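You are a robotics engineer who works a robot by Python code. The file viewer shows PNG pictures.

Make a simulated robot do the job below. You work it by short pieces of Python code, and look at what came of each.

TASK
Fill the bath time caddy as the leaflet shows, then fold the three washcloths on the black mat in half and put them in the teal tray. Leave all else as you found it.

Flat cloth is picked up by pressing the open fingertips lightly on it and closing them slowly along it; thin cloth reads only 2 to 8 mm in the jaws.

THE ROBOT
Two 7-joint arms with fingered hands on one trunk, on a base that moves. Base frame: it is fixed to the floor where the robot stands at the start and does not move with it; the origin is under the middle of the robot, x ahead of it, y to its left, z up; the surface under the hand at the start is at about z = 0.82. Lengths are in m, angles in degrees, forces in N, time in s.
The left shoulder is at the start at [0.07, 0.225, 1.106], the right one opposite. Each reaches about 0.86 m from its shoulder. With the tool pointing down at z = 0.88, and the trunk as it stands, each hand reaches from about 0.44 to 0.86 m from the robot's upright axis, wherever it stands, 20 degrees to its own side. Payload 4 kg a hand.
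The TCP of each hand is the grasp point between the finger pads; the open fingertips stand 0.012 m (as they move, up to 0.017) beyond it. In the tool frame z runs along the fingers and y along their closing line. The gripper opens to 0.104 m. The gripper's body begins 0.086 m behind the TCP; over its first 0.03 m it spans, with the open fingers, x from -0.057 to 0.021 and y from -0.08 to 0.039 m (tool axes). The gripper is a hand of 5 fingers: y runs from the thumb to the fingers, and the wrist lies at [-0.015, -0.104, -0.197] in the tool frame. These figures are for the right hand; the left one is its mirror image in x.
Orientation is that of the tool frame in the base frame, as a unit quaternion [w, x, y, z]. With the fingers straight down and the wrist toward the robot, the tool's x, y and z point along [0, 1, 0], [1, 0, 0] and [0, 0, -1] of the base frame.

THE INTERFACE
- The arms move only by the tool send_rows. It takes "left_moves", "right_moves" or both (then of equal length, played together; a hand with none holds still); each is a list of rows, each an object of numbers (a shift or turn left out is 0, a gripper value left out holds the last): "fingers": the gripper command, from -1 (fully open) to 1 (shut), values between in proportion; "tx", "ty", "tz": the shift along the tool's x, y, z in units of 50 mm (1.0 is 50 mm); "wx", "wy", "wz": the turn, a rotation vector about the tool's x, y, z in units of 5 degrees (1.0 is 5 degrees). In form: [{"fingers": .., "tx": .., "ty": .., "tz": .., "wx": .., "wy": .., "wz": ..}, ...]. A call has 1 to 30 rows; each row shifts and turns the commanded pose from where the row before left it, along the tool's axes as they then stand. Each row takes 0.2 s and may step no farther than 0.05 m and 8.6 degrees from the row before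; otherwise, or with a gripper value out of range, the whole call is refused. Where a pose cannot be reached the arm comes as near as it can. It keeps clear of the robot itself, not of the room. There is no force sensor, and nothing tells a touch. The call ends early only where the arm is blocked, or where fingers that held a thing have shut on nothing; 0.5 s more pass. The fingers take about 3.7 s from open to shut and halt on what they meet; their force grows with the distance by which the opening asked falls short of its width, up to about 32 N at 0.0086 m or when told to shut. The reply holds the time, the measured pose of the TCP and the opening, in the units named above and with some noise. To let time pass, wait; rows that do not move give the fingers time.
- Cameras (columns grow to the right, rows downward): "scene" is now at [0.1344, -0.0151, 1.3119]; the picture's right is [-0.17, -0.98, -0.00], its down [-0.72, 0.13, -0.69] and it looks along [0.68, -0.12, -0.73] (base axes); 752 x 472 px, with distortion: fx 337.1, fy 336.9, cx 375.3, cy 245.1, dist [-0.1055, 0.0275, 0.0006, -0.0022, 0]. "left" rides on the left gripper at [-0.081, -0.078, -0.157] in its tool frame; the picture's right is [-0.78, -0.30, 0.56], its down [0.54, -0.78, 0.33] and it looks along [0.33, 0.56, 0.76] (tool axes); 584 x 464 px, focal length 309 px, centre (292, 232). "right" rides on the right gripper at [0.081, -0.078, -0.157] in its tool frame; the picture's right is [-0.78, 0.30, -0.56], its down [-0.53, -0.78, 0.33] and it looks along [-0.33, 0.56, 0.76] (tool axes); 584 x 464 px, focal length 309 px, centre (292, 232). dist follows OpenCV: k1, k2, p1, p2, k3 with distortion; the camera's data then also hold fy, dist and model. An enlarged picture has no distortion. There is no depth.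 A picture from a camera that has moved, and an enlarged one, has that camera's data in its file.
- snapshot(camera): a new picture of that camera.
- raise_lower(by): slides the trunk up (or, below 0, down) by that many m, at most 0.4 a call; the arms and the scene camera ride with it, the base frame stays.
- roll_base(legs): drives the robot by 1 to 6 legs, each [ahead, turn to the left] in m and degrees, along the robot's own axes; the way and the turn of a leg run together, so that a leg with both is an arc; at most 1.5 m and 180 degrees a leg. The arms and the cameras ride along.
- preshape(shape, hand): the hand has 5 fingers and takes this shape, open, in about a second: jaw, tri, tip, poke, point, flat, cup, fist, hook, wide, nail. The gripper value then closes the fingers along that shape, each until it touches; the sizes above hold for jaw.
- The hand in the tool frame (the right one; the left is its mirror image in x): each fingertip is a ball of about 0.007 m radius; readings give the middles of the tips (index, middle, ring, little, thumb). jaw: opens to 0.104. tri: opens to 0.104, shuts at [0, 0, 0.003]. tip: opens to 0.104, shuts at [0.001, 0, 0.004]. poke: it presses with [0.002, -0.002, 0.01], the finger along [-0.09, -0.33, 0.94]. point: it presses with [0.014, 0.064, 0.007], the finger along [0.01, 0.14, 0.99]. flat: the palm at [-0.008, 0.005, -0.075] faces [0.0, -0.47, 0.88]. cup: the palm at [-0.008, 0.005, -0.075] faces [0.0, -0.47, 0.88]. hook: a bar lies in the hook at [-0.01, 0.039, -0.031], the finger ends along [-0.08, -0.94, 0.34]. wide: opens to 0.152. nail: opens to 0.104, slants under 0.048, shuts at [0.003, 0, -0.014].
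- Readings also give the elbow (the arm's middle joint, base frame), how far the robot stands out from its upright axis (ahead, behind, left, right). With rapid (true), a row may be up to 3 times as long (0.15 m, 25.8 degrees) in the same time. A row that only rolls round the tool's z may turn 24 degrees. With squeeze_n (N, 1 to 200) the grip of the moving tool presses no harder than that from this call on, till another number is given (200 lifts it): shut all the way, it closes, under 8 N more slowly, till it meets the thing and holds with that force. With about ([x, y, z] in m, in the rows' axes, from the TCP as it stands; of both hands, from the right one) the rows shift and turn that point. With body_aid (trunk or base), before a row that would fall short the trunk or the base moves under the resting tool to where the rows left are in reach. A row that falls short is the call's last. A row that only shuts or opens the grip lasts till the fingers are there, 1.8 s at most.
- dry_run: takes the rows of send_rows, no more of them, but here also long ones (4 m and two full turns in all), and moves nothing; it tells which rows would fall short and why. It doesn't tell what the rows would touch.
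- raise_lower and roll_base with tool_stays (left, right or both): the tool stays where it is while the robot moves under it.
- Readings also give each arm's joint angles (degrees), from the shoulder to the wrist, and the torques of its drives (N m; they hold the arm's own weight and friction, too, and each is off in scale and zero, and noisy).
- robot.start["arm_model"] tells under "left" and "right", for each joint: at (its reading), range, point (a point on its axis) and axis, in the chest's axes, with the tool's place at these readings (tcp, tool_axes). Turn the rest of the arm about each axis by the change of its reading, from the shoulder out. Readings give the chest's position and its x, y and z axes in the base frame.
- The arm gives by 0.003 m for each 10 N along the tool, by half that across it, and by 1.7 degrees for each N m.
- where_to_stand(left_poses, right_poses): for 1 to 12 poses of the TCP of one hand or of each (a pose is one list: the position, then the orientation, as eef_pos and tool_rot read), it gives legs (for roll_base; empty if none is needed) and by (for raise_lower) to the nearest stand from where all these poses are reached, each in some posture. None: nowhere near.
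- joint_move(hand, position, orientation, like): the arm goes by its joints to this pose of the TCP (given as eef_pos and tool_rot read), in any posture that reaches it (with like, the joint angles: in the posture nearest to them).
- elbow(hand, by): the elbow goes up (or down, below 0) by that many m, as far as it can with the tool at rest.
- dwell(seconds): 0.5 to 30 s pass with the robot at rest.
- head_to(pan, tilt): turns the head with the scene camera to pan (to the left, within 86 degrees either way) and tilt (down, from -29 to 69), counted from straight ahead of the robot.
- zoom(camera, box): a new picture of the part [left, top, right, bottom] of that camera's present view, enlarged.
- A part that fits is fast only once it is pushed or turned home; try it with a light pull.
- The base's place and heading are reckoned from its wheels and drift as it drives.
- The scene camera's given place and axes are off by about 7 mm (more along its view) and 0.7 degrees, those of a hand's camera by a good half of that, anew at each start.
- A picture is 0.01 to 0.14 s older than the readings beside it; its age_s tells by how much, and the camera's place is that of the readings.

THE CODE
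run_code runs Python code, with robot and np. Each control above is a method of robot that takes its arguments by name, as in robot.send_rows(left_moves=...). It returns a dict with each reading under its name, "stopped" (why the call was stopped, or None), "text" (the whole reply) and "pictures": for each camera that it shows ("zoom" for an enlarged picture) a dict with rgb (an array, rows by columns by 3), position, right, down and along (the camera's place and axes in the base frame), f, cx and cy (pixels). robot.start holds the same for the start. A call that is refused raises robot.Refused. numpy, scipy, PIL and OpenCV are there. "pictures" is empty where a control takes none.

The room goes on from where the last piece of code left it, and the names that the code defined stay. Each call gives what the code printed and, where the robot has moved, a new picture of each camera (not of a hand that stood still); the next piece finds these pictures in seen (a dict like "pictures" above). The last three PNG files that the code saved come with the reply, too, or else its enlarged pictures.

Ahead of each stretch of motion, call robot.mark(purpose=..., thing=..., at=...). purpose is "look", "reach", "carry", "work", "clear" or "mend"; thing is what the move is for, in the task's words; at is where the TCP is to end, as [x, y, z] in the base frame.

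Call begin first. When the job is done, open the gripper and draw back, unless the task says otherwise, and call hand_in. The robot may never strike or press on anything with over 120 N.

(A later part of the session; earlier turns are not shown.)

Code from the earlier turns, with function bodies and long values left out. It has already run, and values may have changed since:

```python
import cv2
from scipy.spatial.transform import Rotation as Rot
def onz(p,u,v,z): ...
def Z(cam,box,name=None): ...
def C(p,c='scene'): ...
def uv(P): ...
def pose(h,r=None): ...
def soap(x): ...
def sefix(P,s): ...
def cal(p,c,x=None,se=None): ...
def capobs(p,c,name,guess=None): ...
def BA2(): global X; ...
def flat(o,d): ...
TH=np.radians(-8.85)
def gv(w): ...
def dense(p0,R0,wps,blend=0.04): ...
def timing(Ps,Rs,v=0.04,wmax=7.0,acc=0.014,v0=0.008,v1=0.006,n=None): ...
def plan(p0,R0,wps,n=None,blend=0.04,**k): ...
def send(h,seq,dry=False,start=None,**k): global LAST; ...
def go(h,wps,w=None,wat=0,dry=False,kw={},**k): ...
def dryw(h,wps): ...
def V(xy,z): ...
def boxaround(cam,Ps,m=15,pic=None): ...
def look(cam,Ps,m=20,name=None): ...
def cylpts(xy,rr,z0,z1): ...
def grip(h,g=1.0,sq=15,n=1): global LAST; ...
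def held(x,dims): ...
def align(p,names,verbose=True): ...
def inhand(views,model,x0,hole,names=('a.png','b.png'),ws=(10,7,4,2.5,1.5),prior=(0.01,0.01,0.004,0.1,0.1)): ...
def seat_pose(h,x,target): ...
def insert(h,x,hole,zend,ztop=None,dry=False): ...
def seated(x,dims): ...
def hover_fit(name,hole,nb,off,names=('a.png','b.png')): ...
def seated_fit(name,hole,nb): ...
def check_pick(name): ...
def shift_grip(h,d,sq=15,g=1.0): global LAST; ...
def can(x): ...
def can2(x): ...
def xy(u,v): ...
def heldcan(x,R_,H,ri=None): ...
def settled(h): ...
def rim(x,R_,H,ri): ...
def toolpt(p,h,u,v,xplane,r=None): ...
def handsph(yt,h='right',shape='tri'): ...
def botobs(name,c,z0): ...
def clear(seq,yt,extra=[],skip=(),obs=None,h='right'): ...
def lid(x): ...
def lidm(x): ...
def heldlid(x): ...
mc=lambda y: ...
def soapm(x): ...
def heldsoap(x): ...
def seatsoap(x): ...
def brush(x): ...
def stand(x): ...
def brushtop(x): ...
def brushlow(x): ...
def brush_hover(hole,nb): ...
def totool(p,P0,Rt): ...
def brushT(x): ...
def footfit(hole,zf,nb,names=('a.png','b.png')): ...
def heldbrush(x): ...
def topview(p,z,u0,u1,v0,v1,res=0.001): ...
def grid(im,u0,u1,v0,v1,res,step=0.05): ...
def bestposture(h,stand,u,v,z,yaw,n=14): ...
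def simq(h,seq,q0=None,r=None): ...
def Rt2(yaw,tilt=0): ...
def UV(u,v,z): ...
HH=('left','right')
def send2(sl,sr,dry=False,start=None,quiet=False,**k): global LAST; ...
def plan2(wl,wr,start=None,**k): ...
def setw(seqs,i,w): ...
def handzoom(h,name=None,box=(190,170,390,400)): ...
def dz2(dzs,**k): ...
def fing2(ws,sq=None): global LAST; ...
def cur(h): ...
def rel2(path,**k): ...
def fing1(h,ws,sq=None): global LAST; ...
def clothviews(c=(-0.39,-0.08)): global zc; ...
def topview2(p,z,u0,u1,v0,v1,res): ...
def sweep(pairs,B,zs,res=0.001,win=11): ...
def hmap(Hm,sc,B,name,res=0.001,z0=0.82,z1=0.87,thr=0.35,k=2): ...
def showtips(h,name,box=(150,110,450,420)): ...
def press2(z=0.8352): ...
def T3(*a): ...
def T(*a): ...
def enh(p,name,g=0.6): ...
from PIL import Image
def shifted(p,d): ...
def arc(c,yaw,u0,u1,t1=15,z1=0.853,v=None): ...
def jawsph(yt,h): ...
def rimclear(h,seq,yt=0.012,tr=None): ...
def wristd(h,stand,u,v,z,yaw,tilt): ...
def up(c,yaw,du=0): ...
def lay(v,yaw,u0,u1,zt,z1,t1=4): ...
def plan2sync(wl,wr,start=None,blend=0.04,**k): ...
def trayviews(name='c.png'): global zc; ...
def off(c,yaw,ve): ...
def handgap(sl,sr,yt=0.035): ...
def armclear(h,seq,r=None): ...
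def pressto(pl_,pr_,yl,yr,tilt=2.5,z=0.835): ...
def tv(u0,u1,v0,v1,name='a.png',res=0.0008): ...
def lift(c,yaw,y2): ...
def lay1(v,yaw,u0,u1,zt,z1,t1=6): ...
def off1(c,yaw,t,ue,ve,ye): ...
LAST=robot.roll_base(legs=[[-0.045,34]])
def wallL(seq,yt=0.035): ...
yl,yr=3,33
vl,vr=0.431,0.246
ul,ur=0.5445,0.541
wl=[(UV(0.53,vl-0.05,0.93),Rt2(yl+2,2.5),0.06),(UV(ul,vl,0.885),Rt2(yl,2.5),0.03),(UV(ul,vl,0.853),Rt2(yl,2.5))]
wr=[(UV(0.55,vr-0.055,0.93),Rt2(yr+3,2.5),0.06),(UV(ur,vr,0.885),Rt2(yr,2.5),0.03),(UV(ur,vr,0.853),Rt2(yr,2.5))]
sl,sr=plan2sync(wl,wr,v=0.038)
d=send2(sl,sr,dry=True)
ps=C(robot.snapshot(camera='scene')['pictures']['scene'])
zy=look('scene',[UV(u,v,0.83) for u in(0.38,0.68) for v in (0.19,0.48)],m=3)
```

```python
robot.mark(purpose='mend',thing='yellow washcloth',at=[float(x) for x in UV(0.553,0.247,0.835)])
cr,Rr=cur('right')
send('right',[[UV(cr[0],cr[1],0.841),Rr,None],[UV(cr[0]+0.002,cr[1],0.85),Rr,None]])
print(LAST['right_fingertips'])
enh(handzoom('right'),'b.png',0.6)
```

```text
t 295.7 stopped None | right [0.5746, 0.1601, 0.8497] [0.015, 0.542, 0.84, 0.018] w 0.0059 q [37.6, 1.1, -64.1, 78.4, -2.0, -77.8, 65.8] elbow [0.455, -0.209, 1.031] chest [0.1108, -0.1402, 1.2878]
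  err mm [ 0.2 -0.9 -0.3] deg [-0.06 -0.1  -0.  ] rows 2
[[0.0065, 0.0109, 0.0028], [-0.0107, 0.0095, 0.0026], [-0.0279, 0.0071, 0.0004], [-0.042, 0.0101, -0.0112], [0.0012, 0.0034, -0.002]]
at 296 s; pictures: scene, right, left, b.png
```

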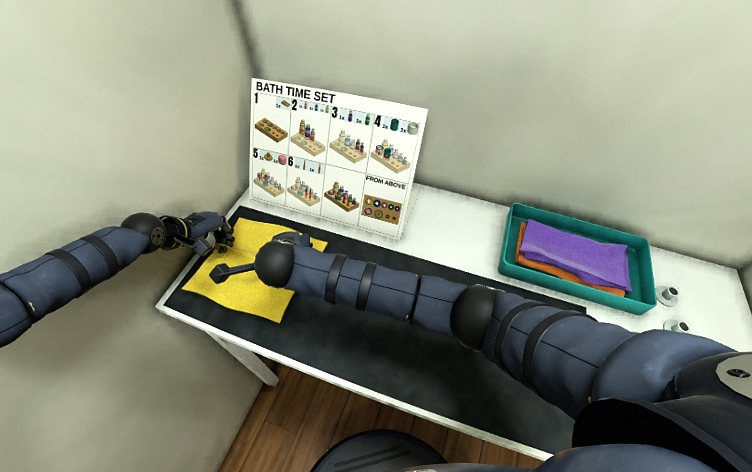

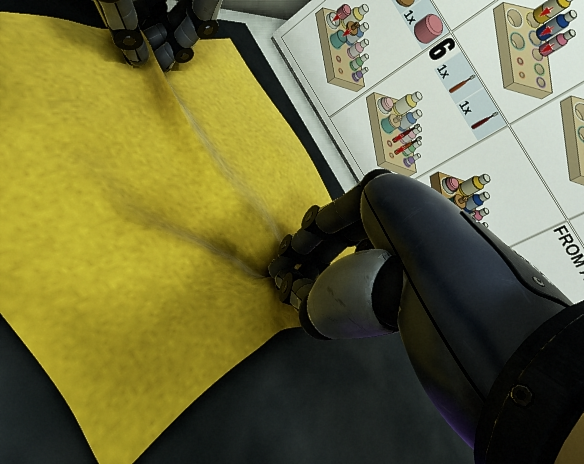

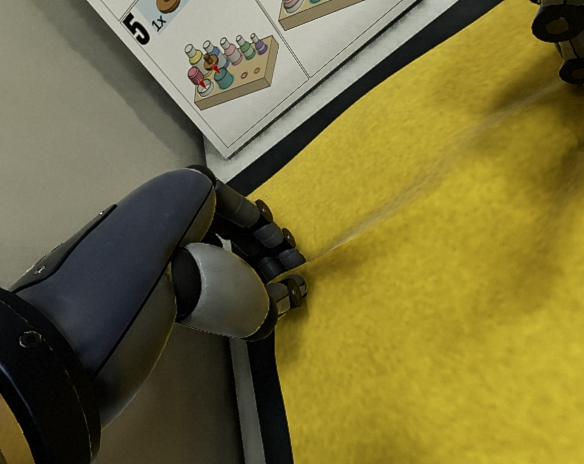

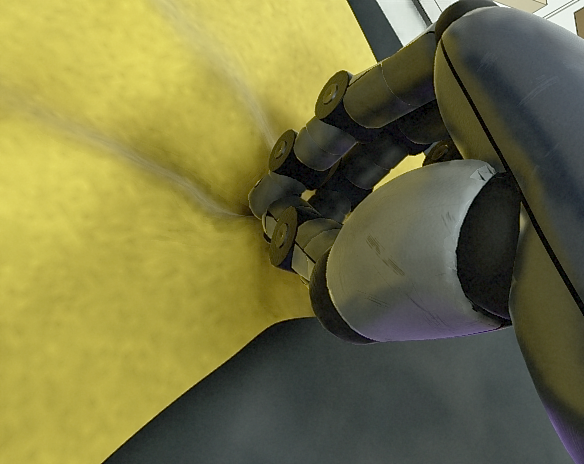

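```python
fing1('right',[0.056])
zy=look('scene',[UV(u,v,0.83) for u in(0.38,0.68) for v in (0.19,0.48)],m=3)
pr=C(robot.snapshot(camera='right')['pictures']['right'],'right')
Image.fromarray(np.hstack([grid(topview(p,0.8275,0.38,0.70,0.17,0.51,0.0008),0.38,0.70,0.17,0.51,0.0008) for p in(zy,pr)])).save('c.png')
```

```text
t 297.0 None right [0.5428 0.2468 0.8495] w 0.0566 [[0.0062, 0.0354, 0.0045], [-0.0109, 0.0353, 0.0046], [-0.0282, 0.0355, -0.0007], [-0.0416, 0.038, -0.0126], [-0.0002, -0.0372, 0.0031]]
at 297 s; pictures: scene, right, c.png
```

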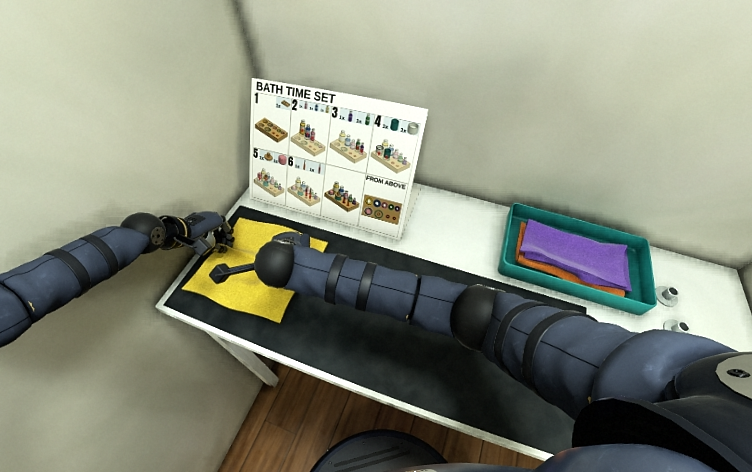

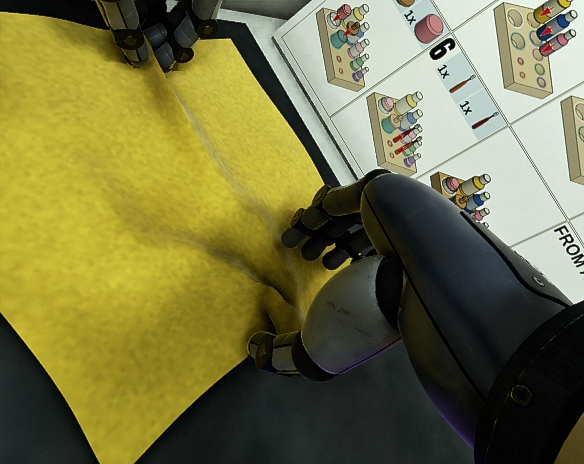

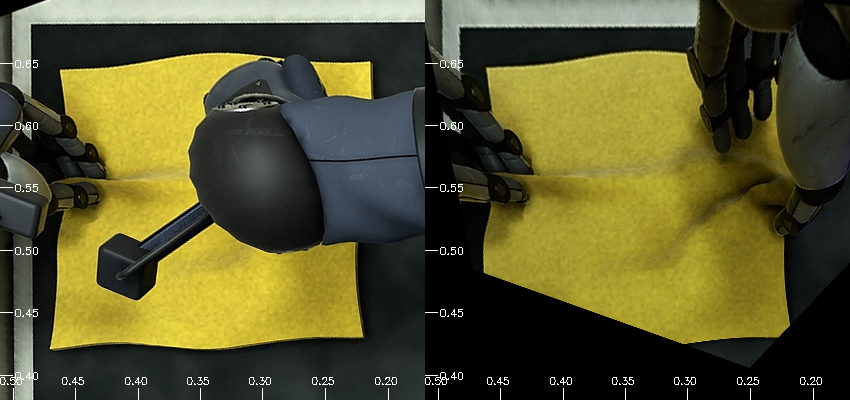

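```python
seq=[[UV(0.547,0.255,0.849),Rt2(33,2.2),gv(0.051)],[UV(0.548,0.257,0.843),Rt2(33,2.0),None],[UV(0.548,0.257,0.838),Rt2(33,2.0),None],[UV(0.548,0.257,0.835),Rt2(33,2.0),None]]
print(handgap([[*pose('left'),None]]*4,seq))
send('right',seq)
fing1('right',[0.046,0.041,0.036,0.031,0.026],20)
enh(handzoom('right'),'b.png',0.6)
```

```text
0.0081
t 298.2 stopped None | right [0.582, 0.1705, 0.8381] [0.01, 0.546, 0.838, 0.015] w 0.0505 q [38.3, -1.0, -63.6, 72.8, -1.9, -74.7, 65.9] elbow [0.452, -0.197, 1.035] chest [0.1104, -0.1403, 1.2879]
  err mm [1.  0.9 3.1] deg [ 0.01 -0.07 -0.32] rows 4
t 300.3 None right [0.5481 0.2573 0.836 ] w 0.0209 [[0.0056, 0.0143, 0.0029], [-0.0117, 0.0193, 0.0033], [-0.0273, 0.0154, -0.0005], [-0.0427, 0.0174, -0.0117], [0.0017, -0.0071, 0.0001]]
at 300 s; pictures: scene, right, b.png
```

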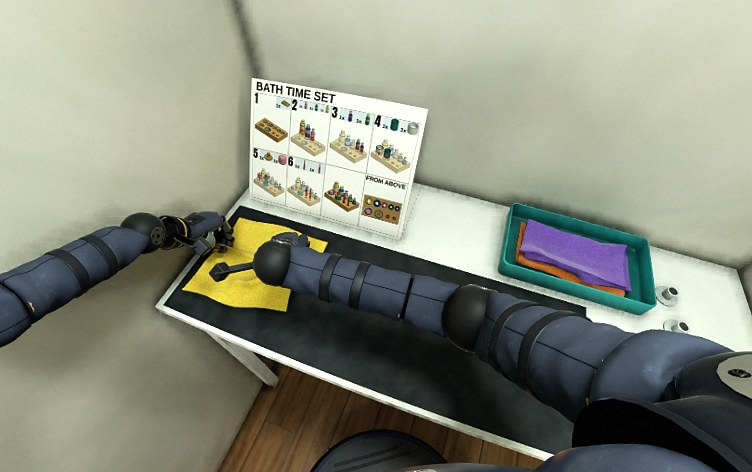

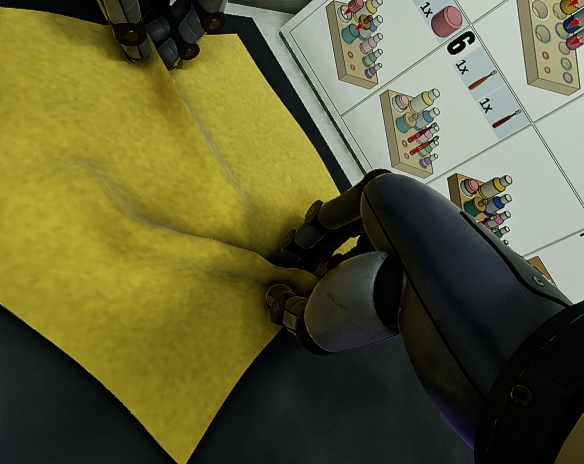

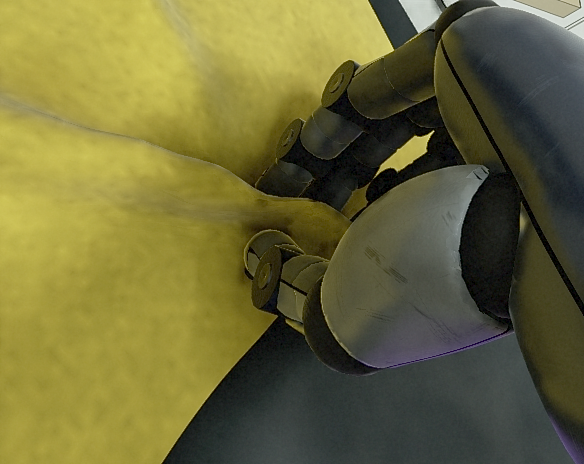

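```python
fing1('right',[0.019,0.013,0],20)
zy=look('scene',[UV(u,v,0.83) for u in(0.38,0.68) for v in (0.19,0.48)],m=3)
pr=C(robot.snapshot(camera='right')['pictures']['right'],'right')
Image.fromarray(np.hstack([grid(topview(p,0.8275,0.38,0.70,0.17,0.51,0.0008),0.38,0.70,0.17,0.51,0.0008) for p in(zy,pr)])).save('c.png')
enh(handzoom('right'),'b.png',0.6)
```

```text
t 301.9 None right [0.5481 0.2575 0.8365] w 0.0101 [[0.0059, 0.0106, 0.0043], [-0.0117, 0.0116, 0.0027], [-0.0285, 0.0094, 0.0004], [-0.0432, 0.0109, -0.0123], [0.0015, -0.0052, 0.0011]]
at 302 s; pictures: scene, right, c.png, b.png
```

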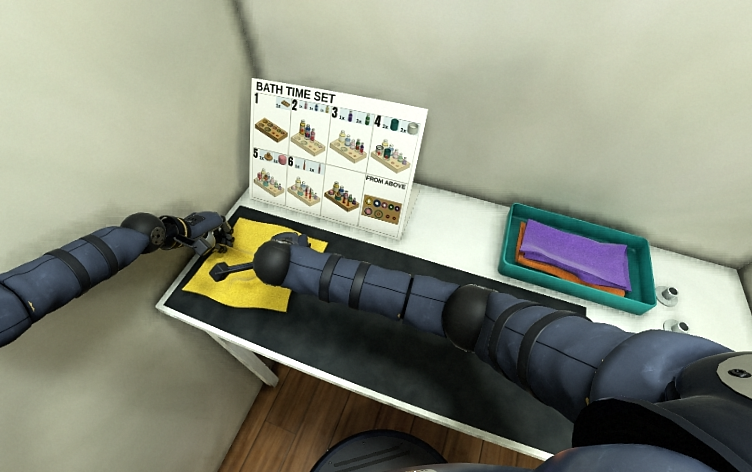

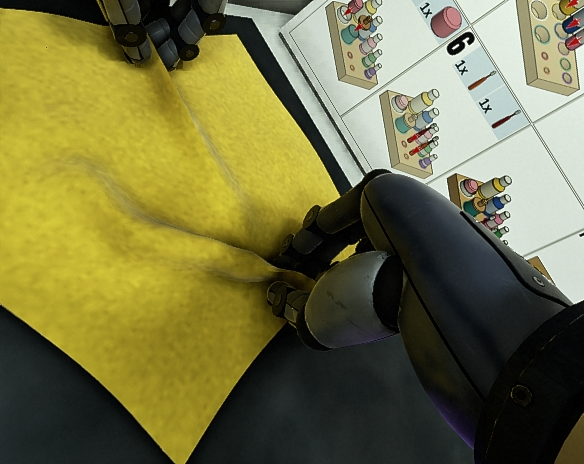

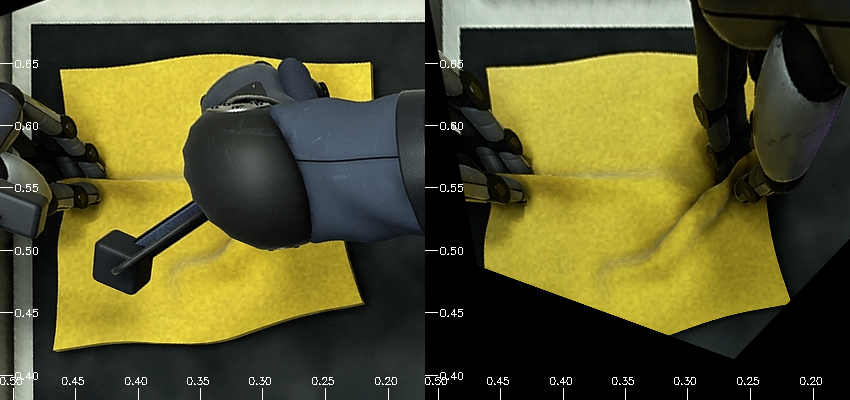

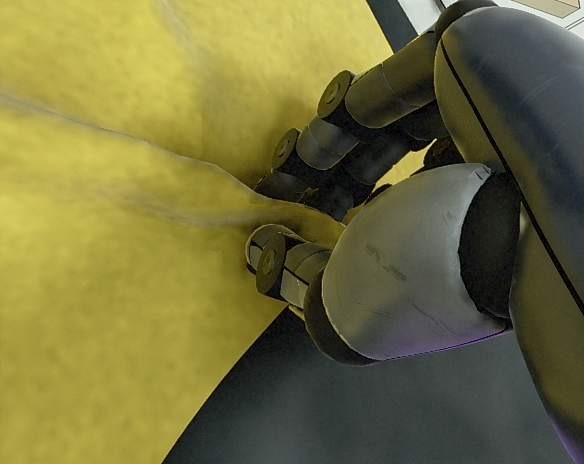

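```python
cl,Rl=cur('left');cr,Rr=cur('right')
def pair(mu,mv,ang,sep,z,yl,yr,t):
    a=np.radians(ang);d=np.array([-np.sin(a),np.cos(a)])*sep/2
    return (UV(mu+d[0],mv+d[1],z),Rt2(ang+yl,t)),(UV(mu-d[0],mv-d[1],z),Rt2(ang+yr,t))
sep=np.linalg.norm((cl-cr)[:2]);m=(cl+cr)[:2]/2;print(sep,m)
P=[pair(m[0],m[1]-0.002,1,sep,0.862,2,32,2.3),pair(m[0]-0.002,m[1]-0.015,3,sep+0.002,0.945,0,30,3),pair(0.55,0.25,15,sep+0.004,1.02,-8,24,4),pair(0.565,0.10,35,sep+0.004,1.045,-15,19,6)]
bl=[0.015,0.04,0.06,0.0]
wl=[(*p[0],b) for p,b in zip(P,bl)];wr=[(*p[1],b) for p,b in zip(P,bl)]
wl[-1]=wl[-1][:2];wr[-1]=wr[-1][:2]
sl,sr=plan2sync(wl,wr,v=0.028,acc=0.005,v0=0.003,v1=0.005)
print(len(sl),send2(sl,sr,dry=True),handgap(sl,sr,0.01),wallL(sl,0.012))
print(armclear('left',sl),armclear('right',sr))
print([simq('left',sl[:k])[2][1] for k in range(1,len(sl)+1)])
print(np.round([np.linalg.norm(a[0]-b[0]) for a,b in zip(sl,sr)],4))
```

```text
0.17375160430914013 [0.5467 0.3444]
19 every row is in reach 0.0063 (0.024, 0, 46)
({'wallL': (0.015, 0)}, array([0.21, 0.39, 1.24]), array([ 81.,  31., -92., 123.,  37., -81.,  81.])) ({}, array([ 0.57, -0.36,  1.09]), array([ 34.,  44., -36., 130.,  37., -84.,  37.]))
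[np.float64(0.4), np.float64(0.4), np.float64(0.4), np.float64(0.41), np.float64(0.42), np.float64(0.42), np.float64(0.42), np.float64(0.43), np.float64(0.43), np.float64(0.43), np.float64(0.43), np.float64(0.42), np.float64(0.42), np.float64(0.42), np.float64(0.41), np.float64(0.41), np.float64(0.4), np.float64(0.4), np.float64(0.39)]
[0.1738 0.1738 0.1739 0.1744 0.175  0.1756 0.1755 0.1758 0.1765 0.1775 0.1761 0.1753 0.1751 0.1752 0.1757 0.1762 0.1768 0.1773 0.1778]
at 302 s; pictures: scene
```

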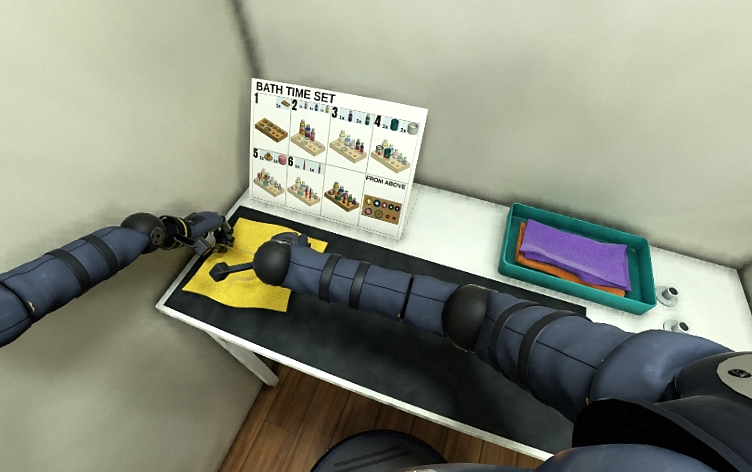

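```python
robot.mark(purpose='carry',thing='yellow washcloth',at=[float(x) for x in UV(0.765,-0.43,0.885)])
send2(sl,sr)
if LAST['stopped'] is None and min(LAST['left_grip_width'],LAST['right_grip_width'])>0.003:
    print(LAST['left_fingertips'],LAST['right_fingertips'])
    LAST=robot.roll_base(legs=[[0.045,-36]]);b=LAST['robot x, y, heading'];print(LAST['stopped'],b,np.round(uv(np.array(b)),4),b[2]-np.degrees(TH),LAST['left_grip_width'],LAST['right_grip_width'])
    for h in HH: e=LAST[h+'_elbow'];print(h,np.round(cur(h)[0],3),np.round([*uv(e),e[2]],3))
```

```text
t 306.7 stopped None chest [0.1112, -0.1403, 1.2884] rows 19
  left [0.5141 0.1723 1.0431] err [ 0.  -0.5 -1.9] w 0.007 q [ 80.  31. -91. 123.  37. -81.  81.] E [0.21 0.39 1.24] tq [12.96, 0.53, 6.44, 0.85, -0.92, 0.01, -0.03]
  right [0.6176 0.0262 1.0429] err [ 1.5 -1.2 -2.1] w 0.0091 q [ 34.  45. -37. 130.  37. -83.  37.] E [ 0.57 -0.36  1.1 ] tq [10.02, 3.5, 5.45, 3.09, -0.51, 0.6, -0.01]
[[-0.0061, 0.0118, 0.004], [0.0109, 0.0123, 0.0036], [0.0268, 0.0086, 0.0015], [0.0432, 0.0082, -0.0118], [0.0004, -0.0038, 0.0011]] [[0.0054, 0.0114, 0.0038], [-0.0103, 0.0119, 0.0032], [-0.0279, 0.0087, -0.0002], [-0.0432, 0.0088, -0.0128], [0.0014, -0.0053, 0.0012]]
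None [0.1529, -0.131, -9.8] [ 0.1712 -0.1059] -0.9500000000000011 0.007 0.0091
left [ 0.655 -0.095  1.043] [0.536 0.264 1.237]
right [ 0.653 -0.273  1.044] [ 0.385 -0.561  1.097]
at 309 s; pictures: scene, right, left
```

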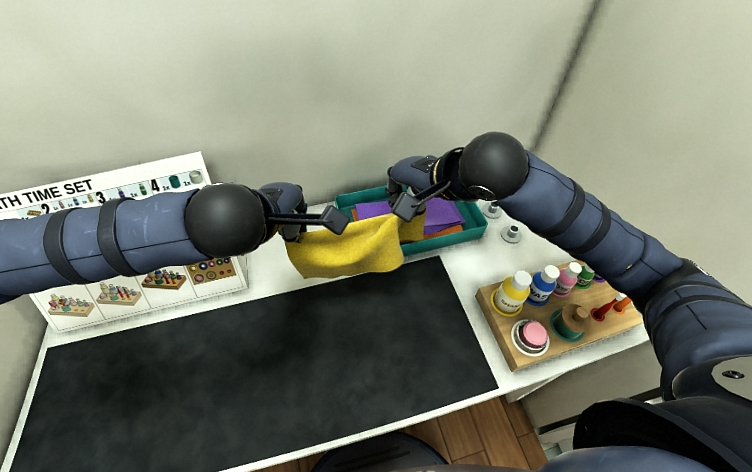

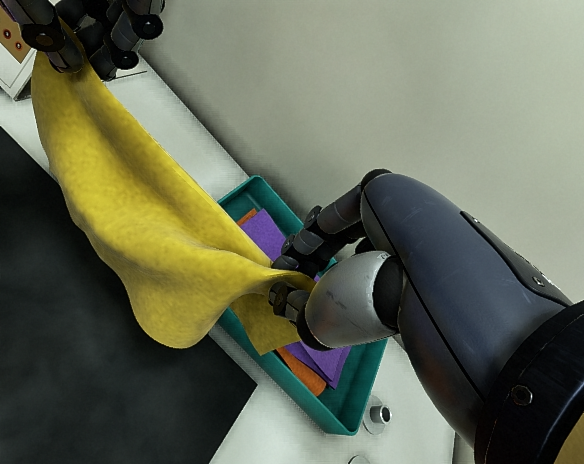

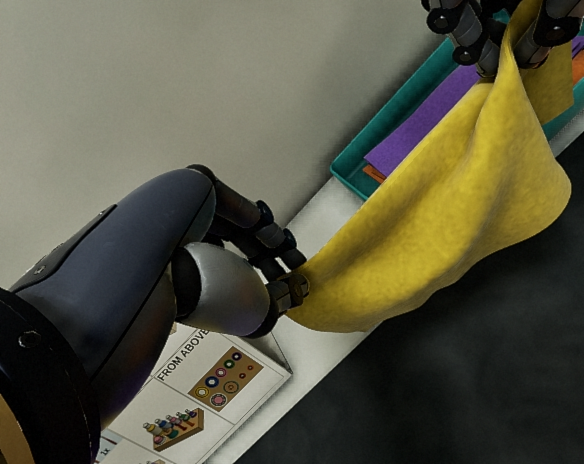

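```python
z1=C(Z('right',(110,220,330,390),None),'right');enh(z1,'a.png',0.7)
z3=C(Z('left',(400,30,584,260),None),'left');enh(z3,'b.png',0.7)
z2=look('scene',[UV(u,v,z) for u in(0.60,0.70) for v in (-0.33,-0.05) for z in (0.89,1.04)],m=3);enh(z2,'c.png',0.8)
```

```text
at 309 s; pictures: a.png, b.png, c.png
```

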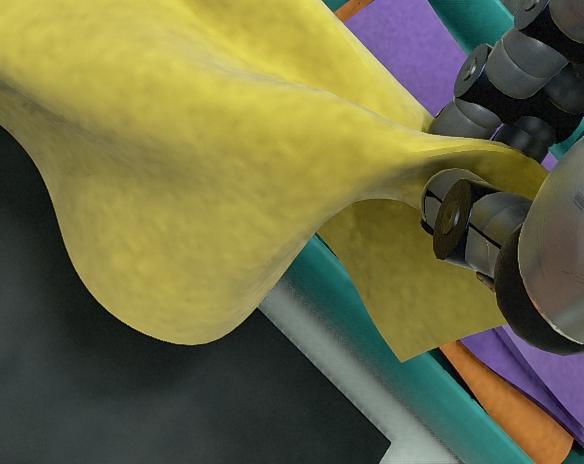

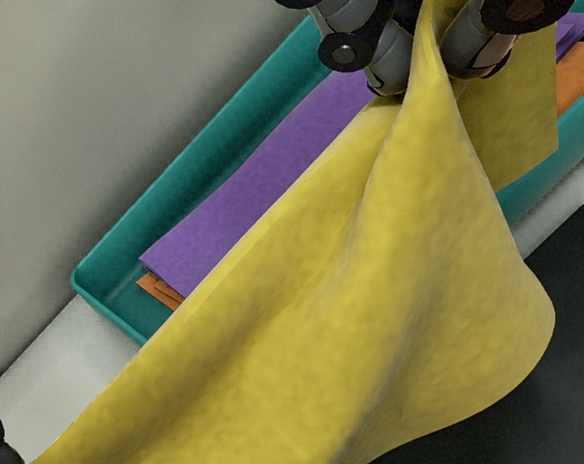

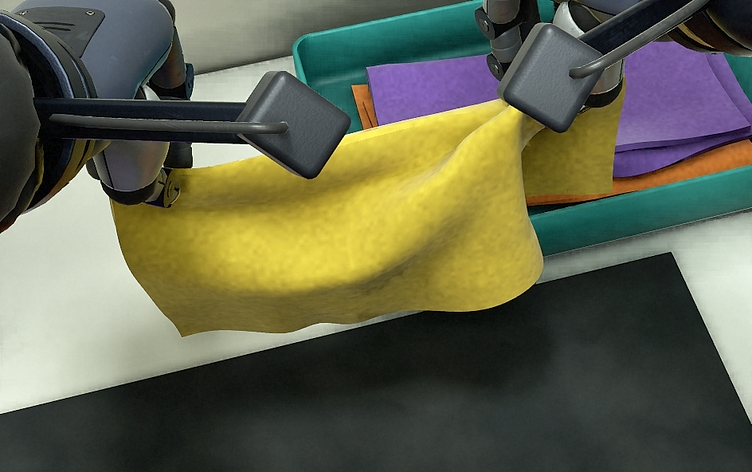

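```python
T((z1,(402,362)),(z2,(612,193)));T((z3,(557,149)),(z2,(612,193)))
pl=C(seen['left'],'left');T((pl,(366,332)),(z2,(183,337)))
def RR(yaw,tilt,roll):
    return Rt2(yaw,tilt)@Rot.from_euler('y',-roll,degrees=True).as_matrix()
x=RR(0,0,30)[:,0];print('x axis',np.round([*uv(x),x[2]],2))
for yl_,yr_,ro in [(-16,19,0),(-30,25,20),(-30,30,25),(-35,30,30),(-40,25,30),(-30,40,30),(-45,20,30)]:
  out=[]
  for u,z,t in[(0.76,1.045,8),(0.868,0.99,14)]:
    a=[UV(u,-0.255,z),Rt2(yl_,t),None];b=[UV(u,-0.435,z),RR(yr_,t,ro),None]
    sl,sr=plan2sync([(a[0],a[1])],[(b[0],b[1])],v=0.02)
    out.append((handgap([a],[b],0.01),simq('left',sl)[:2],simq('right',sr)))
  print(yl_,yr_,ro);[print('   ',o) for o in out]
```

```text
[ 0.6577 -0.3203  0.9484] [0.0008 0.0008]
[ 0.6571 -0.3193  0.9505] [0.001 0.001]
[ 0.6582 -0.0806  0.904 ] [0.0007 0.0007]
x axis [ 0.    0.87 -0.5 ]
-16 19 0
    (np.float64(0.0193), (array([ 81.,   1., -90.,  82.,  39., -72.,  73.]), np.float64(0.0002)), (array([ 36.,  56., -28., 101.,  60., -62.,   7.]), np.float64(0.0002), array([ 0.36, -0.6 ,  1.14])))
    (np.float64(0.028), (array([ 76.,  -6., -92.,  52.,  34., -50.,  65.]), np.float64(0.0)), (array([ 45.,  41., -34.,  74.,  60., -49.,  -9.]), np.float64(0.0), array([ 0.43, -0.55,  1.12])))
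-30 25 20
    (np.float64(0.025), (array([ 82.,   5., -90.,  83.,  44., -60.,  59.]), np.float64(0.0002)), (array([ 38.,  56., -35., 110.,  41., -64.,   8.]), np.float64(0.0001), array([ 0.37, -0.6 ,  1.15])))
    (np.float64(0.0351), (array([ 77.,  -2., -93.,  53.,  45., -38.,  47.]), np.float64(0.0)), (array([ 44.,  43., -41.,  83.,  37., -46.,  -0.]), np.float64(0.0002), array([ 0.42, -0.55,  1.12])))
-30 30 25
    (np.float64(0.035), (array([ 82.,   5., -90.,  83.,  44., -60.,  59.]), np.float64(0.0002)), (array([ 37.,  58., -37., 111.,  39., -61.,   5.]), np.float64(0.0001), array([ 0.36, -0.61,  1.15])))
    (np.float64(0.0439), (array([ 77.,  -2., -93.,  53.,  45., -38.,  47.]), np.float64(0.0)), (array([ 43.,  44., -42.,  84.,  36., -44.,  -4.]), np.float64(0.0), array([ 0.42, -0.56,  1.12])))
-35 30 30
    (np.float64(0.0441), (array([ 82.,   7., -90.,  83.,  47., -56.,  53.]), np.float64(0.0)), (array([ 37.,  57., -39., 113.,  32., -62.,   7.]), np.float64(0.0001), array([ 0.36, -0.61,  1.15])))
    (np.float64(0.0526), (array([ 77.,  -2., -94.,  52.,  53., -34.,  38.]), np.float64(0.0)), (array([ 43.,  44., -44.,  86.,  27., -44.,   1.]), np.float64(0.0002), array([ 0.41, -0.55,  1.12])))
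-40 25 30
    (np.float64(0.0411), (array([ 82.,   8., -91.,  82.,  51., -52.,  47.]), np.float64(0.0)), (array([ 38.,  55., -40., 113.,  27., -67.,  12.]), np.float64(0.0002), array([ 0.37, -0.6 ,  1.14])))
    (np.float64(0.0504), (array([ 78.,  -1., -94.,  50.,  62., -31.,  27.]), np.float64(0.0)), (array([ 43.,  42., -44.,  87.,  21., -48.,   8.]), np.float64(0.0002), array([ 0.42, -0.55,  1.11])))
-30 40 30
    (np.float64(0.0613), (array([ 82.,   5., -90.,  83.,  44., -60.,  59.]), np.float64(0.0002)), (array([ 36.,  61., -37., 111.,  43., -53.,  -6.]), np.float64(0.0), array([ 0.35, -0.62,  1.16])))
    (np.float64(0.0695), (array([ 77.,  -2., -93.,  53.,  45., -38.,  47.]), np.float64(0.0)), (array([ 44.,  46., -45.,  84.,  44., -37., -17.]), np.float64(0.0), array([ 0.41, -0.57,  1.13])))
-45 20 30
    (np.float64(0.0392), (array([ 83.,   8., -91.,  81.,  56., -49.,  40.]), np.float64(0.0)), (array([ 39.,  53., -41., 113.,  23., -72.,  17.]), np.float64(0.0002), array([ 0.38, -0.59,  1.14])))
    (np.float64(0.0491), (array([ 78.,  -1., -94.,  48.,  73., -29.,  13.]), np.float64(0.0)), (array([ 43.,  40., -44.,  87.,  15., -53.,  14.]), np.float64(0.0), array([ 0.42, -0.54,  1.11])))
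at 309 s; pictures: none, as the robot has not moved
```

```python
wl=[(UV(0.76,-0.253,1.045),Rt2(-24,8))];wr=[(UV(0.76,-0.435,1.045),RR(24,8,27))]
sl,sr=plan2(wl,wr,v=0.022,acc=0.005,v0=0.004,v1=0.004)
d=send2(sl,sr,dry=True);print(len(sl),d,handgap(sl,sr,0.01),armclear('left',sl),armclear('right',sr))
if 'every row' in d and handgap(sl,sr,0.01)>0.008:
    send2(sl,sr)
    z2=look('scene',[UV(u,v,z) for u in(0.70,0.80) for v in (-0.50,-0.20) for z in (0.89,1.04)],m=3);enh(z2,'c.png',0.8)
```

```text
13 every row is in reach 0.0025 ({}, array([0.57, 0.12, 1.24]), array([ 81.,   4., -90.,  83.,  41., -65.,  66.])) ({}, array([ 0.37, -0.6 ,  1.14]), array([ 38.,  55., -38., 112.,  30., -67.,  12.]))
at 309 s; pictures: scene
```

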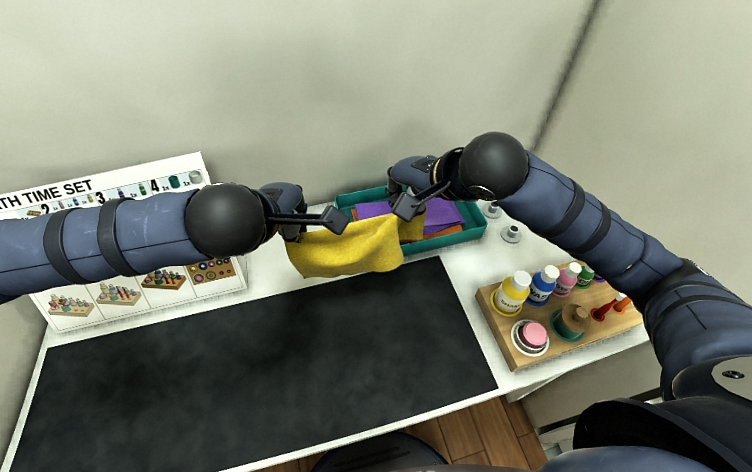

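```python
wl=[(UV(0.76,-0.253,1.045),Rt2(-29,8))];wr=[(UV(0.76,-0.435,1.045),RR(29,8,27))]
sl,sr=plan2(wl,wr,v=0.022,acc=0.005,v0=0.004,v1=0.004)
d=send2(sl,sr,dry=True);print(len(sl),d,[handgap([a],[b],0.01) for a,b in zip(sl,sr)],armclear('left',sl),armclear('right',sr))
if 'every row' in d and handgap(sl,sr,0.01)>0.007:
    send2(sl,sr)
    z2=look('scene',[UV(u,v,z) for u in(0.70,0.80) for v in (-0.50,-0.20) for z in (0.89,1.04)],m=3);enh(z2,'c.png',0.8)
```

```text
13 every row is in reach [np.float64(0.0122), np.float64(0.0116), np.float64(0.0111), np.float64(0.0111), np.float64(0.0118), np.float64(0.0135), np.float64(0.0161), np.float64(0.0195), np.float64(0.0229), np.float64(0.0261), np.float64(0.0288), np.float64(0.031), np.float64(0.0324)] ({}, array([0.57, 0.12, 1.24]), array([ 81.,   6., -90.,  83.,  44., -61.,  60.])) ({}, array([ 0.36, -0.61,  1.15]), array([ 37.,  57., -38., 112.,  35., -62.,   7.]))
t 312.4 stopped None chest [0.1534, -0.1342, 1.2891] rows 13
  left [ 0.7601 -0.2547  1.0446] err [-0.1 -1.7 -0.4] w 0.0072 q [ 81.   5. -89.  83.  43. -62.  59.] E [0.57 0.12 1.24] tq [15.85, 1.06, 6.61, -0.03, -0.68, 0.03, -0.12]
  right [ 0.7606 -0.4349  1.0441] err [ 0.6  0.  -0.9] w 0.0089 q [ 37.  57. -37. 112.  35. -62.   7.] E [ 0.36 -0.61  1.15] tq [10.91, 7.5, 7.17, 1.98, -0.93, 0.31, -0.09]
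at 313 s; pictures: scene, right, left, c.png
```

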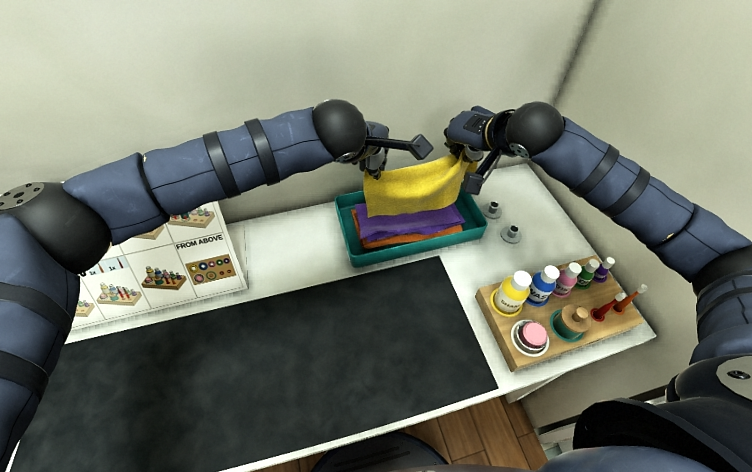

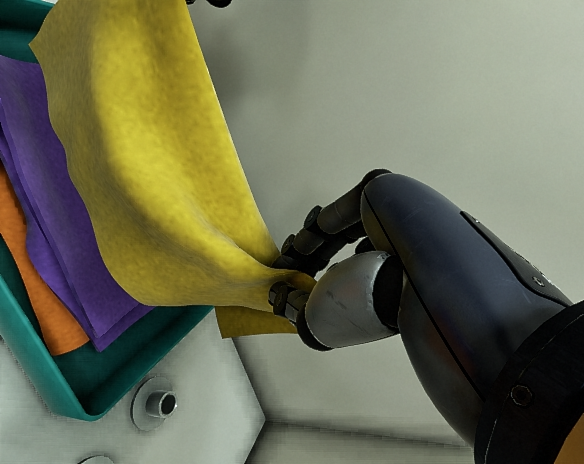

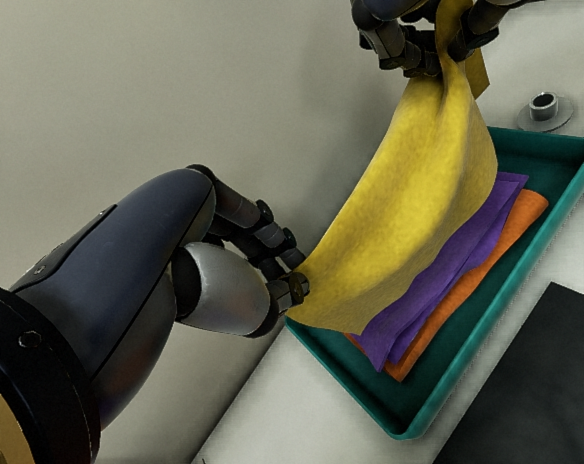

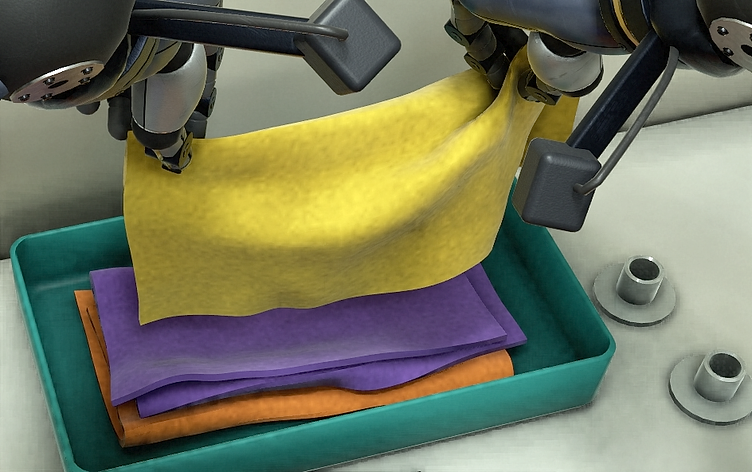

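```python
z1=C(Z('right',(70,200,310,390),None),'right');enh(z1,'a.png',0.7)
z3=C(Z('left',(380,20,580,260),None),'left');enh(z3,'b.png',0.7)
pr=C(robot.snapshot(camera='right')['pictures']['right'],'right');pl=C(robot.snapshot(camera='left')['pictures']['left'],'left')
z2=look('scene',[UV(u,v,z) for u in(0.70,0.80) for v in (-0.50,-0.20) for z in (0.89,1.04)],m=3);enh(z2,'c.png',0.8)
for n,p in(('scene',z2),('right',pr),('left',pl)): print(n,np.round([*uv(p['position']),p['position'][2]],3))
```

```text
scene [ 0.306 -0.132  1.475]
right [ 0.611 -0.356  1.139]
left [ 0.63  -0.275  1.191]
at 313 s; pictures: a.png, b.png, c.png
```

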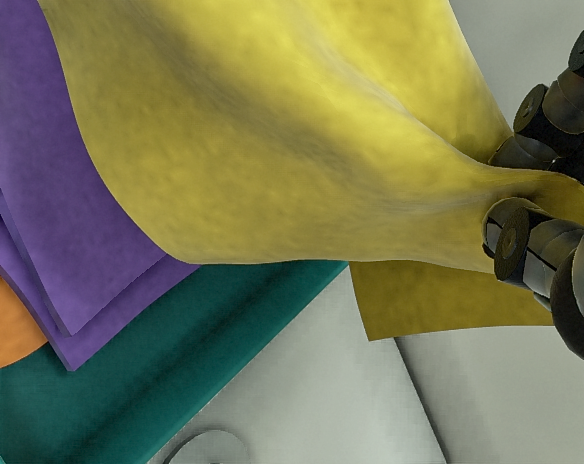

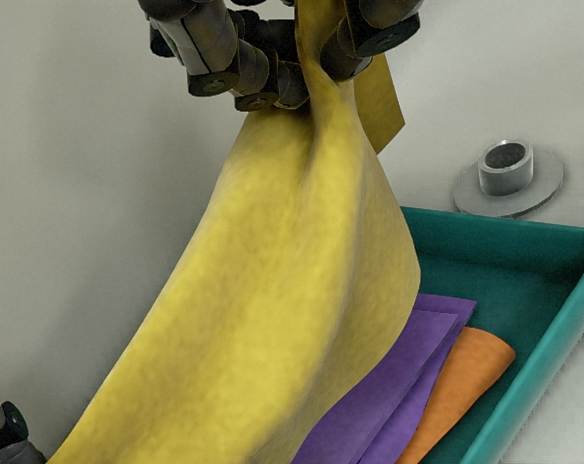

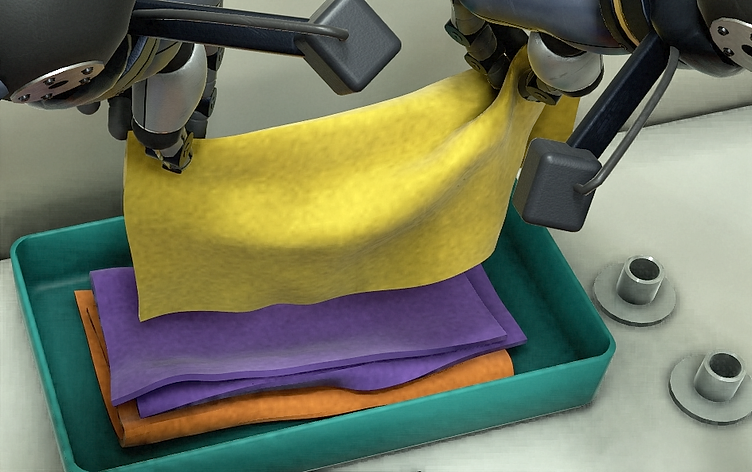

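```python
print('near right');T((z1,(185,262)),(z2,(492,254)));T((z3,(420,275)),(z2,(495,248)));T((z3,(420,275)),(z1,(195,264)))
print('near left');T((pr,(29,44)),(z2,(140,321)))
print('far right');T((z1,(370,341)),(z3,(405,124)))
print('purple corners');T((z1,(72,335)),(z3,(459,314)));T((z1,(70,372)),(z3,(478,301)))
for n,q,z in[('pFL',(90,271),0.845),('pNL',(110,406),0.855),('pNLb',(139,416),0.845)]: print(n,np.round(uv(onz(z2,*q,z)),4))
T((pl,(380,372)),(z2,(110,406)))
for n,q in dict(tNL=(75,468),tFL=(12,245),tNR=(614,345)).items(): print(n,np.round(uv(onz(z2,*q,0.87)),4))
ims=[grid(topview(p,0.870,0.66,0.94,-0.56,-0.12,0.0007),0.66,0.94,-0.56,-0.12,0.0007) for p in (C(robot.snapshot(camera='scene')['pictures']['scene']),pr)]
for im in ims:
    for u in (0.706,0.892): y=int((0.94-u)/0.0007);cv2.line(im,(0,y),(im.shape[1],y),(255,0,0),1)
    for v in (-0.181,-0.510): x=int((-0.12-v)/0.0007);cv2.line(im,(x,0),(x,im.shape[0]),(255,0,0),1)
Image.fromarray(np.vstack(ims)).save('a.png')
```

```text
near right
[ 0.7488 -0.4345  0.9312] [0. 0.]
[ 0.7413 -0.4285  0.9433] [0.0024 0.0024]
[ 0.7467 -0.4336  0.9345] [0.0027 0.0027]
near left
[ 0.774  -0.2376  0.9072] [0.0006 0.0006]
far right
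[ 0.7757 -0.4857  0.9619] [0.0006 0.0006]
purple corners
[ 0.75   -0.4612  0.8535] [0.0011 0.0011]
[ 0.7488 -0.4765  0.8435] [0.0016 0.0016]
pFL [ 0.8753 -0.2288]
pNL [ 0.7597 -0.2141]
pNLb [ 0.7553 -0.2302]
[ 0.7616 -0.2152  0.8513] [0.0009 0.0009]
tNL [ 0.7126 -0.1833]
tFL [ 0.8873 -0.1829]
tNR [ 0.7119 -0.5084]
at 313 s; pictures: a.png
```

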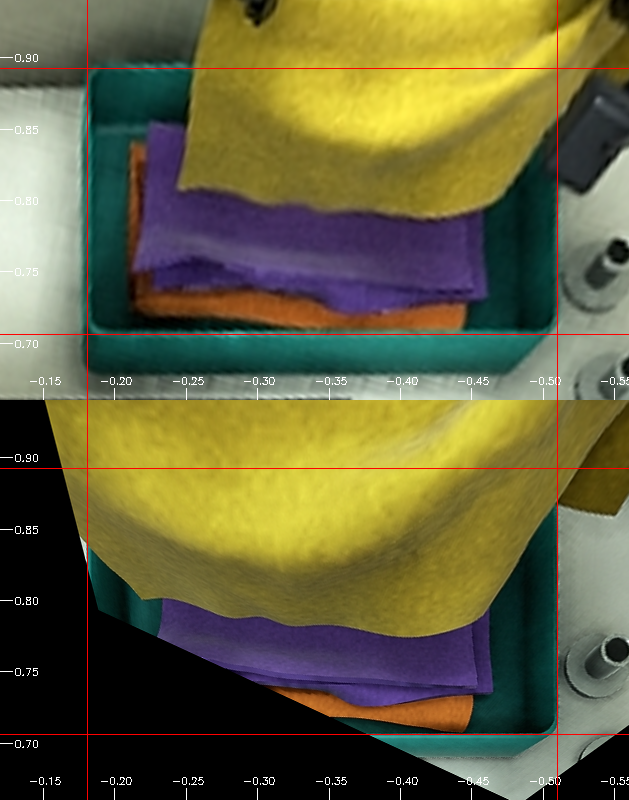

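```python
_js=jawsph
def jawsph2(yt,h):
    S=_js(yt,h);sg=1 if h=='right' else -1
    return np.vstack([S,[[sg*x,-0.082,-0.165,0.016] for x in(0.02,0.035,0.05)]])
def handgap2(sl,sr,yt=0.01):
    A=jawsph2(yt,'left');B=jawsph2(yt,'right');o=[]
    for a,b in zip(sl,sr):
        Wa=a[0]+A[:,:3]@a[1].T;Wb=b[0]+B[:,:3]@b[1].T
        o.append(float((np.linalg.norm(Wa[:,None]-Wb[None],axis=2)-A[:,3,None]-B[None,:,3]).min()))
    return round(min(o),4),round(o[-1],4)
for (yl_,rl_),(yr_,ro) in [((-29,0),(10,35)),((-29,0),(15,42)),((-29,12),(5,35)),((-25,20),(0,35)),((-29,15),(10,42)),((-20,25),(0,42)),((-20,25),(-10,35))]:
    wl=[(UV(0.80,-0.253,1.04),RR(yl_,9,rl_))];wr=[(UV(0.80,-0.435,1.04),RR(yr_,9,ro))]
    sl,sr=plan2(wl,wr,v=0.02)
    print((yl_,rl_),(yr_,ro),handgap2(sl,sr),simq('left',sl)[:2],simq('right',sr))
```

```text
(-29, 0) (10, 35) (0.0028, 0.0028) (array([ 80.,   4., -89.,  74.,  45., -56.,  54.]), np.float64(0.0001)) (array([ 43.,  42., -43., 104.,   9., -80.,  19.]), np.float64(0.0), array([ 0.42, -0.55,  1.11]))
(-29, 0) (15, 42) (-0.0018, -0.0018) (array([ 80.,   4., -89.,  74.,  45., -56.,  54.]), np.float64(0.0001)) (array([ 42.,  42., -45., 105.,   4., -78.,  16.]), np.float64(0.0), array([ 0.42, -0.55,  1.11]))
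(-29, 12) (5, 35) (0.0225, 0.0225) (array([ 77.,   8., -85.,  74.,  53., -47.,  50.]), np.float64(0.0)) (array([ 44.,  39., -44., 102.,   6., -84.,  22.]), np.float64(0.0), array([ 0.43, -0.54,  1.11]))
(-25, 20) (0, 35) (0.0256, 0.0256) (array([ 75.,  10., -82.,  74.,  54., -44.,  53.]), np.float64(0.0)) (array([ 45.,  37., -45., 100.,   3., -89.,  25.]), np.float64(0.0), array([ 0.44, -0.52,  1.11]))
(-29, 15) (10, 42) (0.0282, 0.0282) (array([ 76.,   9., -84.,  73.,  55., -45.,  48.]), np.float64(0.0)) (array([ 43.,  40., -46., 103.,   1., -83.,  19.]), np.float64(0.0), array([ 0.43, -0.54,  1.11]))
(-20, 25) (0, 42) (0.0145, 0.0145) (array([ 73.,  11., -81.,  76.,  50., -43.,  60.]), np.float64(0.0)) (array([ 46.,  35., -48.,  99.,  -3., -91.,  23.]), np.float64(0.0), array([ 0.45, -0.51,  1.11]))
(-20, 25) (-10, 35) (0.0078, 0.0078) (array([ 73.,  11., -81.,  76.,  50., -43.,  60.]), np.float64(0.0)) (array([ 48.,  32., -46.,  95.,  -1., -96.,  30.]), np.float64(0.0), array([ 0.46, -0.5 ,  1.11]))
at 313 s; pictures: none, as the robot has not moved
```

```python
wl=[(UV(0.85,-0.25,1.028),RR(-29,11,14))];wr=[(UV(0.85,-0.433,1.028),RR(6,11,38))]
sl,sr=plan2(wl,wr,v=0.018,acc=0.004,v0=0.004,v1=0.003)
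d=send2(sl,sr,dry=True);print(len(sl),d,handgap2(sl,sr),rimclear('left',sl),rimclear('right',sr),armclear('left',sl),armclear('right',sr))
if 'every row' in d and handgap2(sl,sr)[0]>0.007:
    send2(sl,sr)
    z2=look('scene',[UV(u,v,z) for u in(0.78,0.88) for v in (-0.50,-0.20) for z in (0.86,1.04)],m=3);enh(z2,'c.png',0.8)
```

```text
10 every row is in reach (0.0272, 0.0272) {'wall': (0.027, 9)} {} ({}, array([0.57, 0.11, 1.21]), array([ 76.,   4., -84.,  59.,  61., -39.,  37.])) ({}, array([ 0.45, -0.51,  1.11]), array([ 47.,  33., -46.,  90.,   0., -77.,  21.]))
t 315.3 stopped None chest [0.1534, -0.1343, 1.2885] rows 10
  left [ 0.8487 -0.2517  1.0289] err [-1.5 -1.5  0.9] w 0.0068 q [ 77.   4. -85.  60.  62. -38.  38.] E [0.57 0.12 1.21] tq [17.84, 2.24, 5.52, -0.13, -0.61, 0.17, -0.24]
  right [ 0.8503 -0.4307  1.0294] err [0.6 2.2 1.4] w 0.0082 q [ 47.  33. -45.  90.   0. -77.  20.] E [ 0.45 -0.51  1.1 ] tq [15.21, 5.77, 6.78, 1.96, -1.96, -0.31, -0.07]
at 316 s; pictures: scene, right, left, c.png
```

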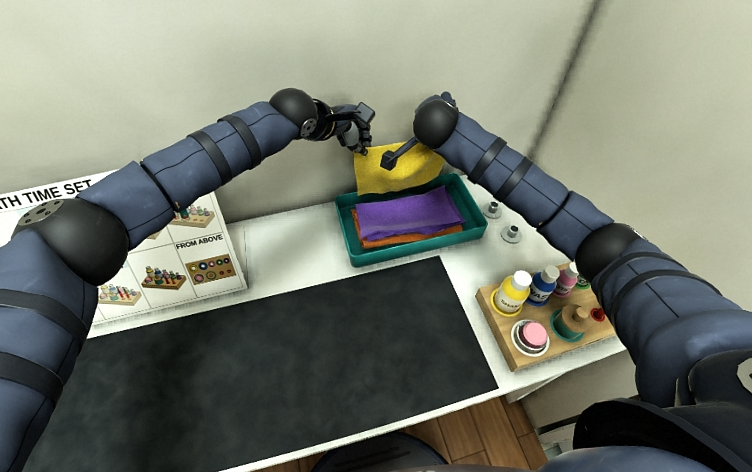

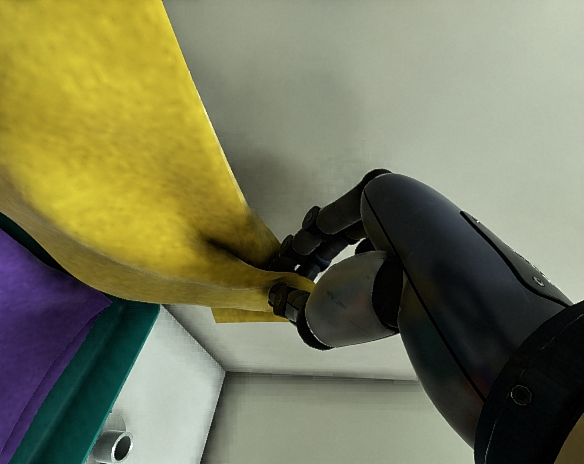

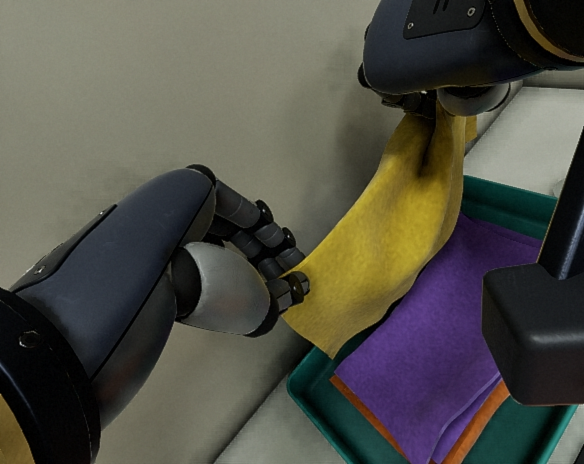

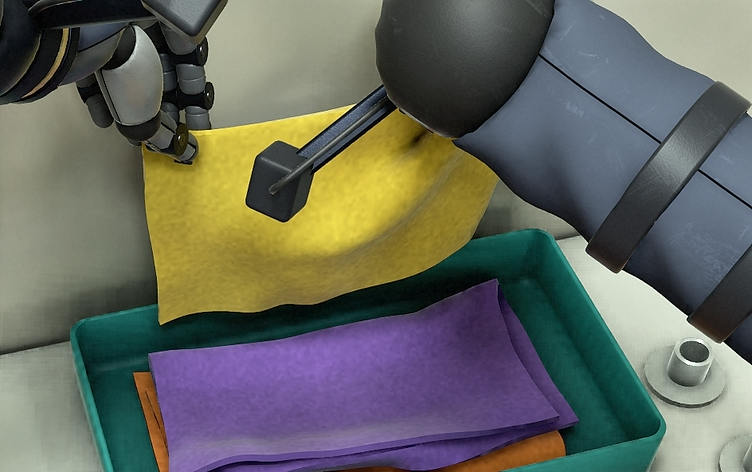

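```python
z1=C(Z('right',(0,170,300,400),None),'right');enh(z1,'a.png',0.7)
z3=C(Z('left',(270,90,540,380),None),'left');enh(z3,'b.png',0.7)
z2=look('scene',[UV(u,v,z) for u in(0.82,0.88) for v in (-0.48,-0.22) for z in (0.88,1.0)],m=3);enh(z2,'c.png',0.8)
```

```text
at 316 s; pictures: a.png, b.png, c.png
```

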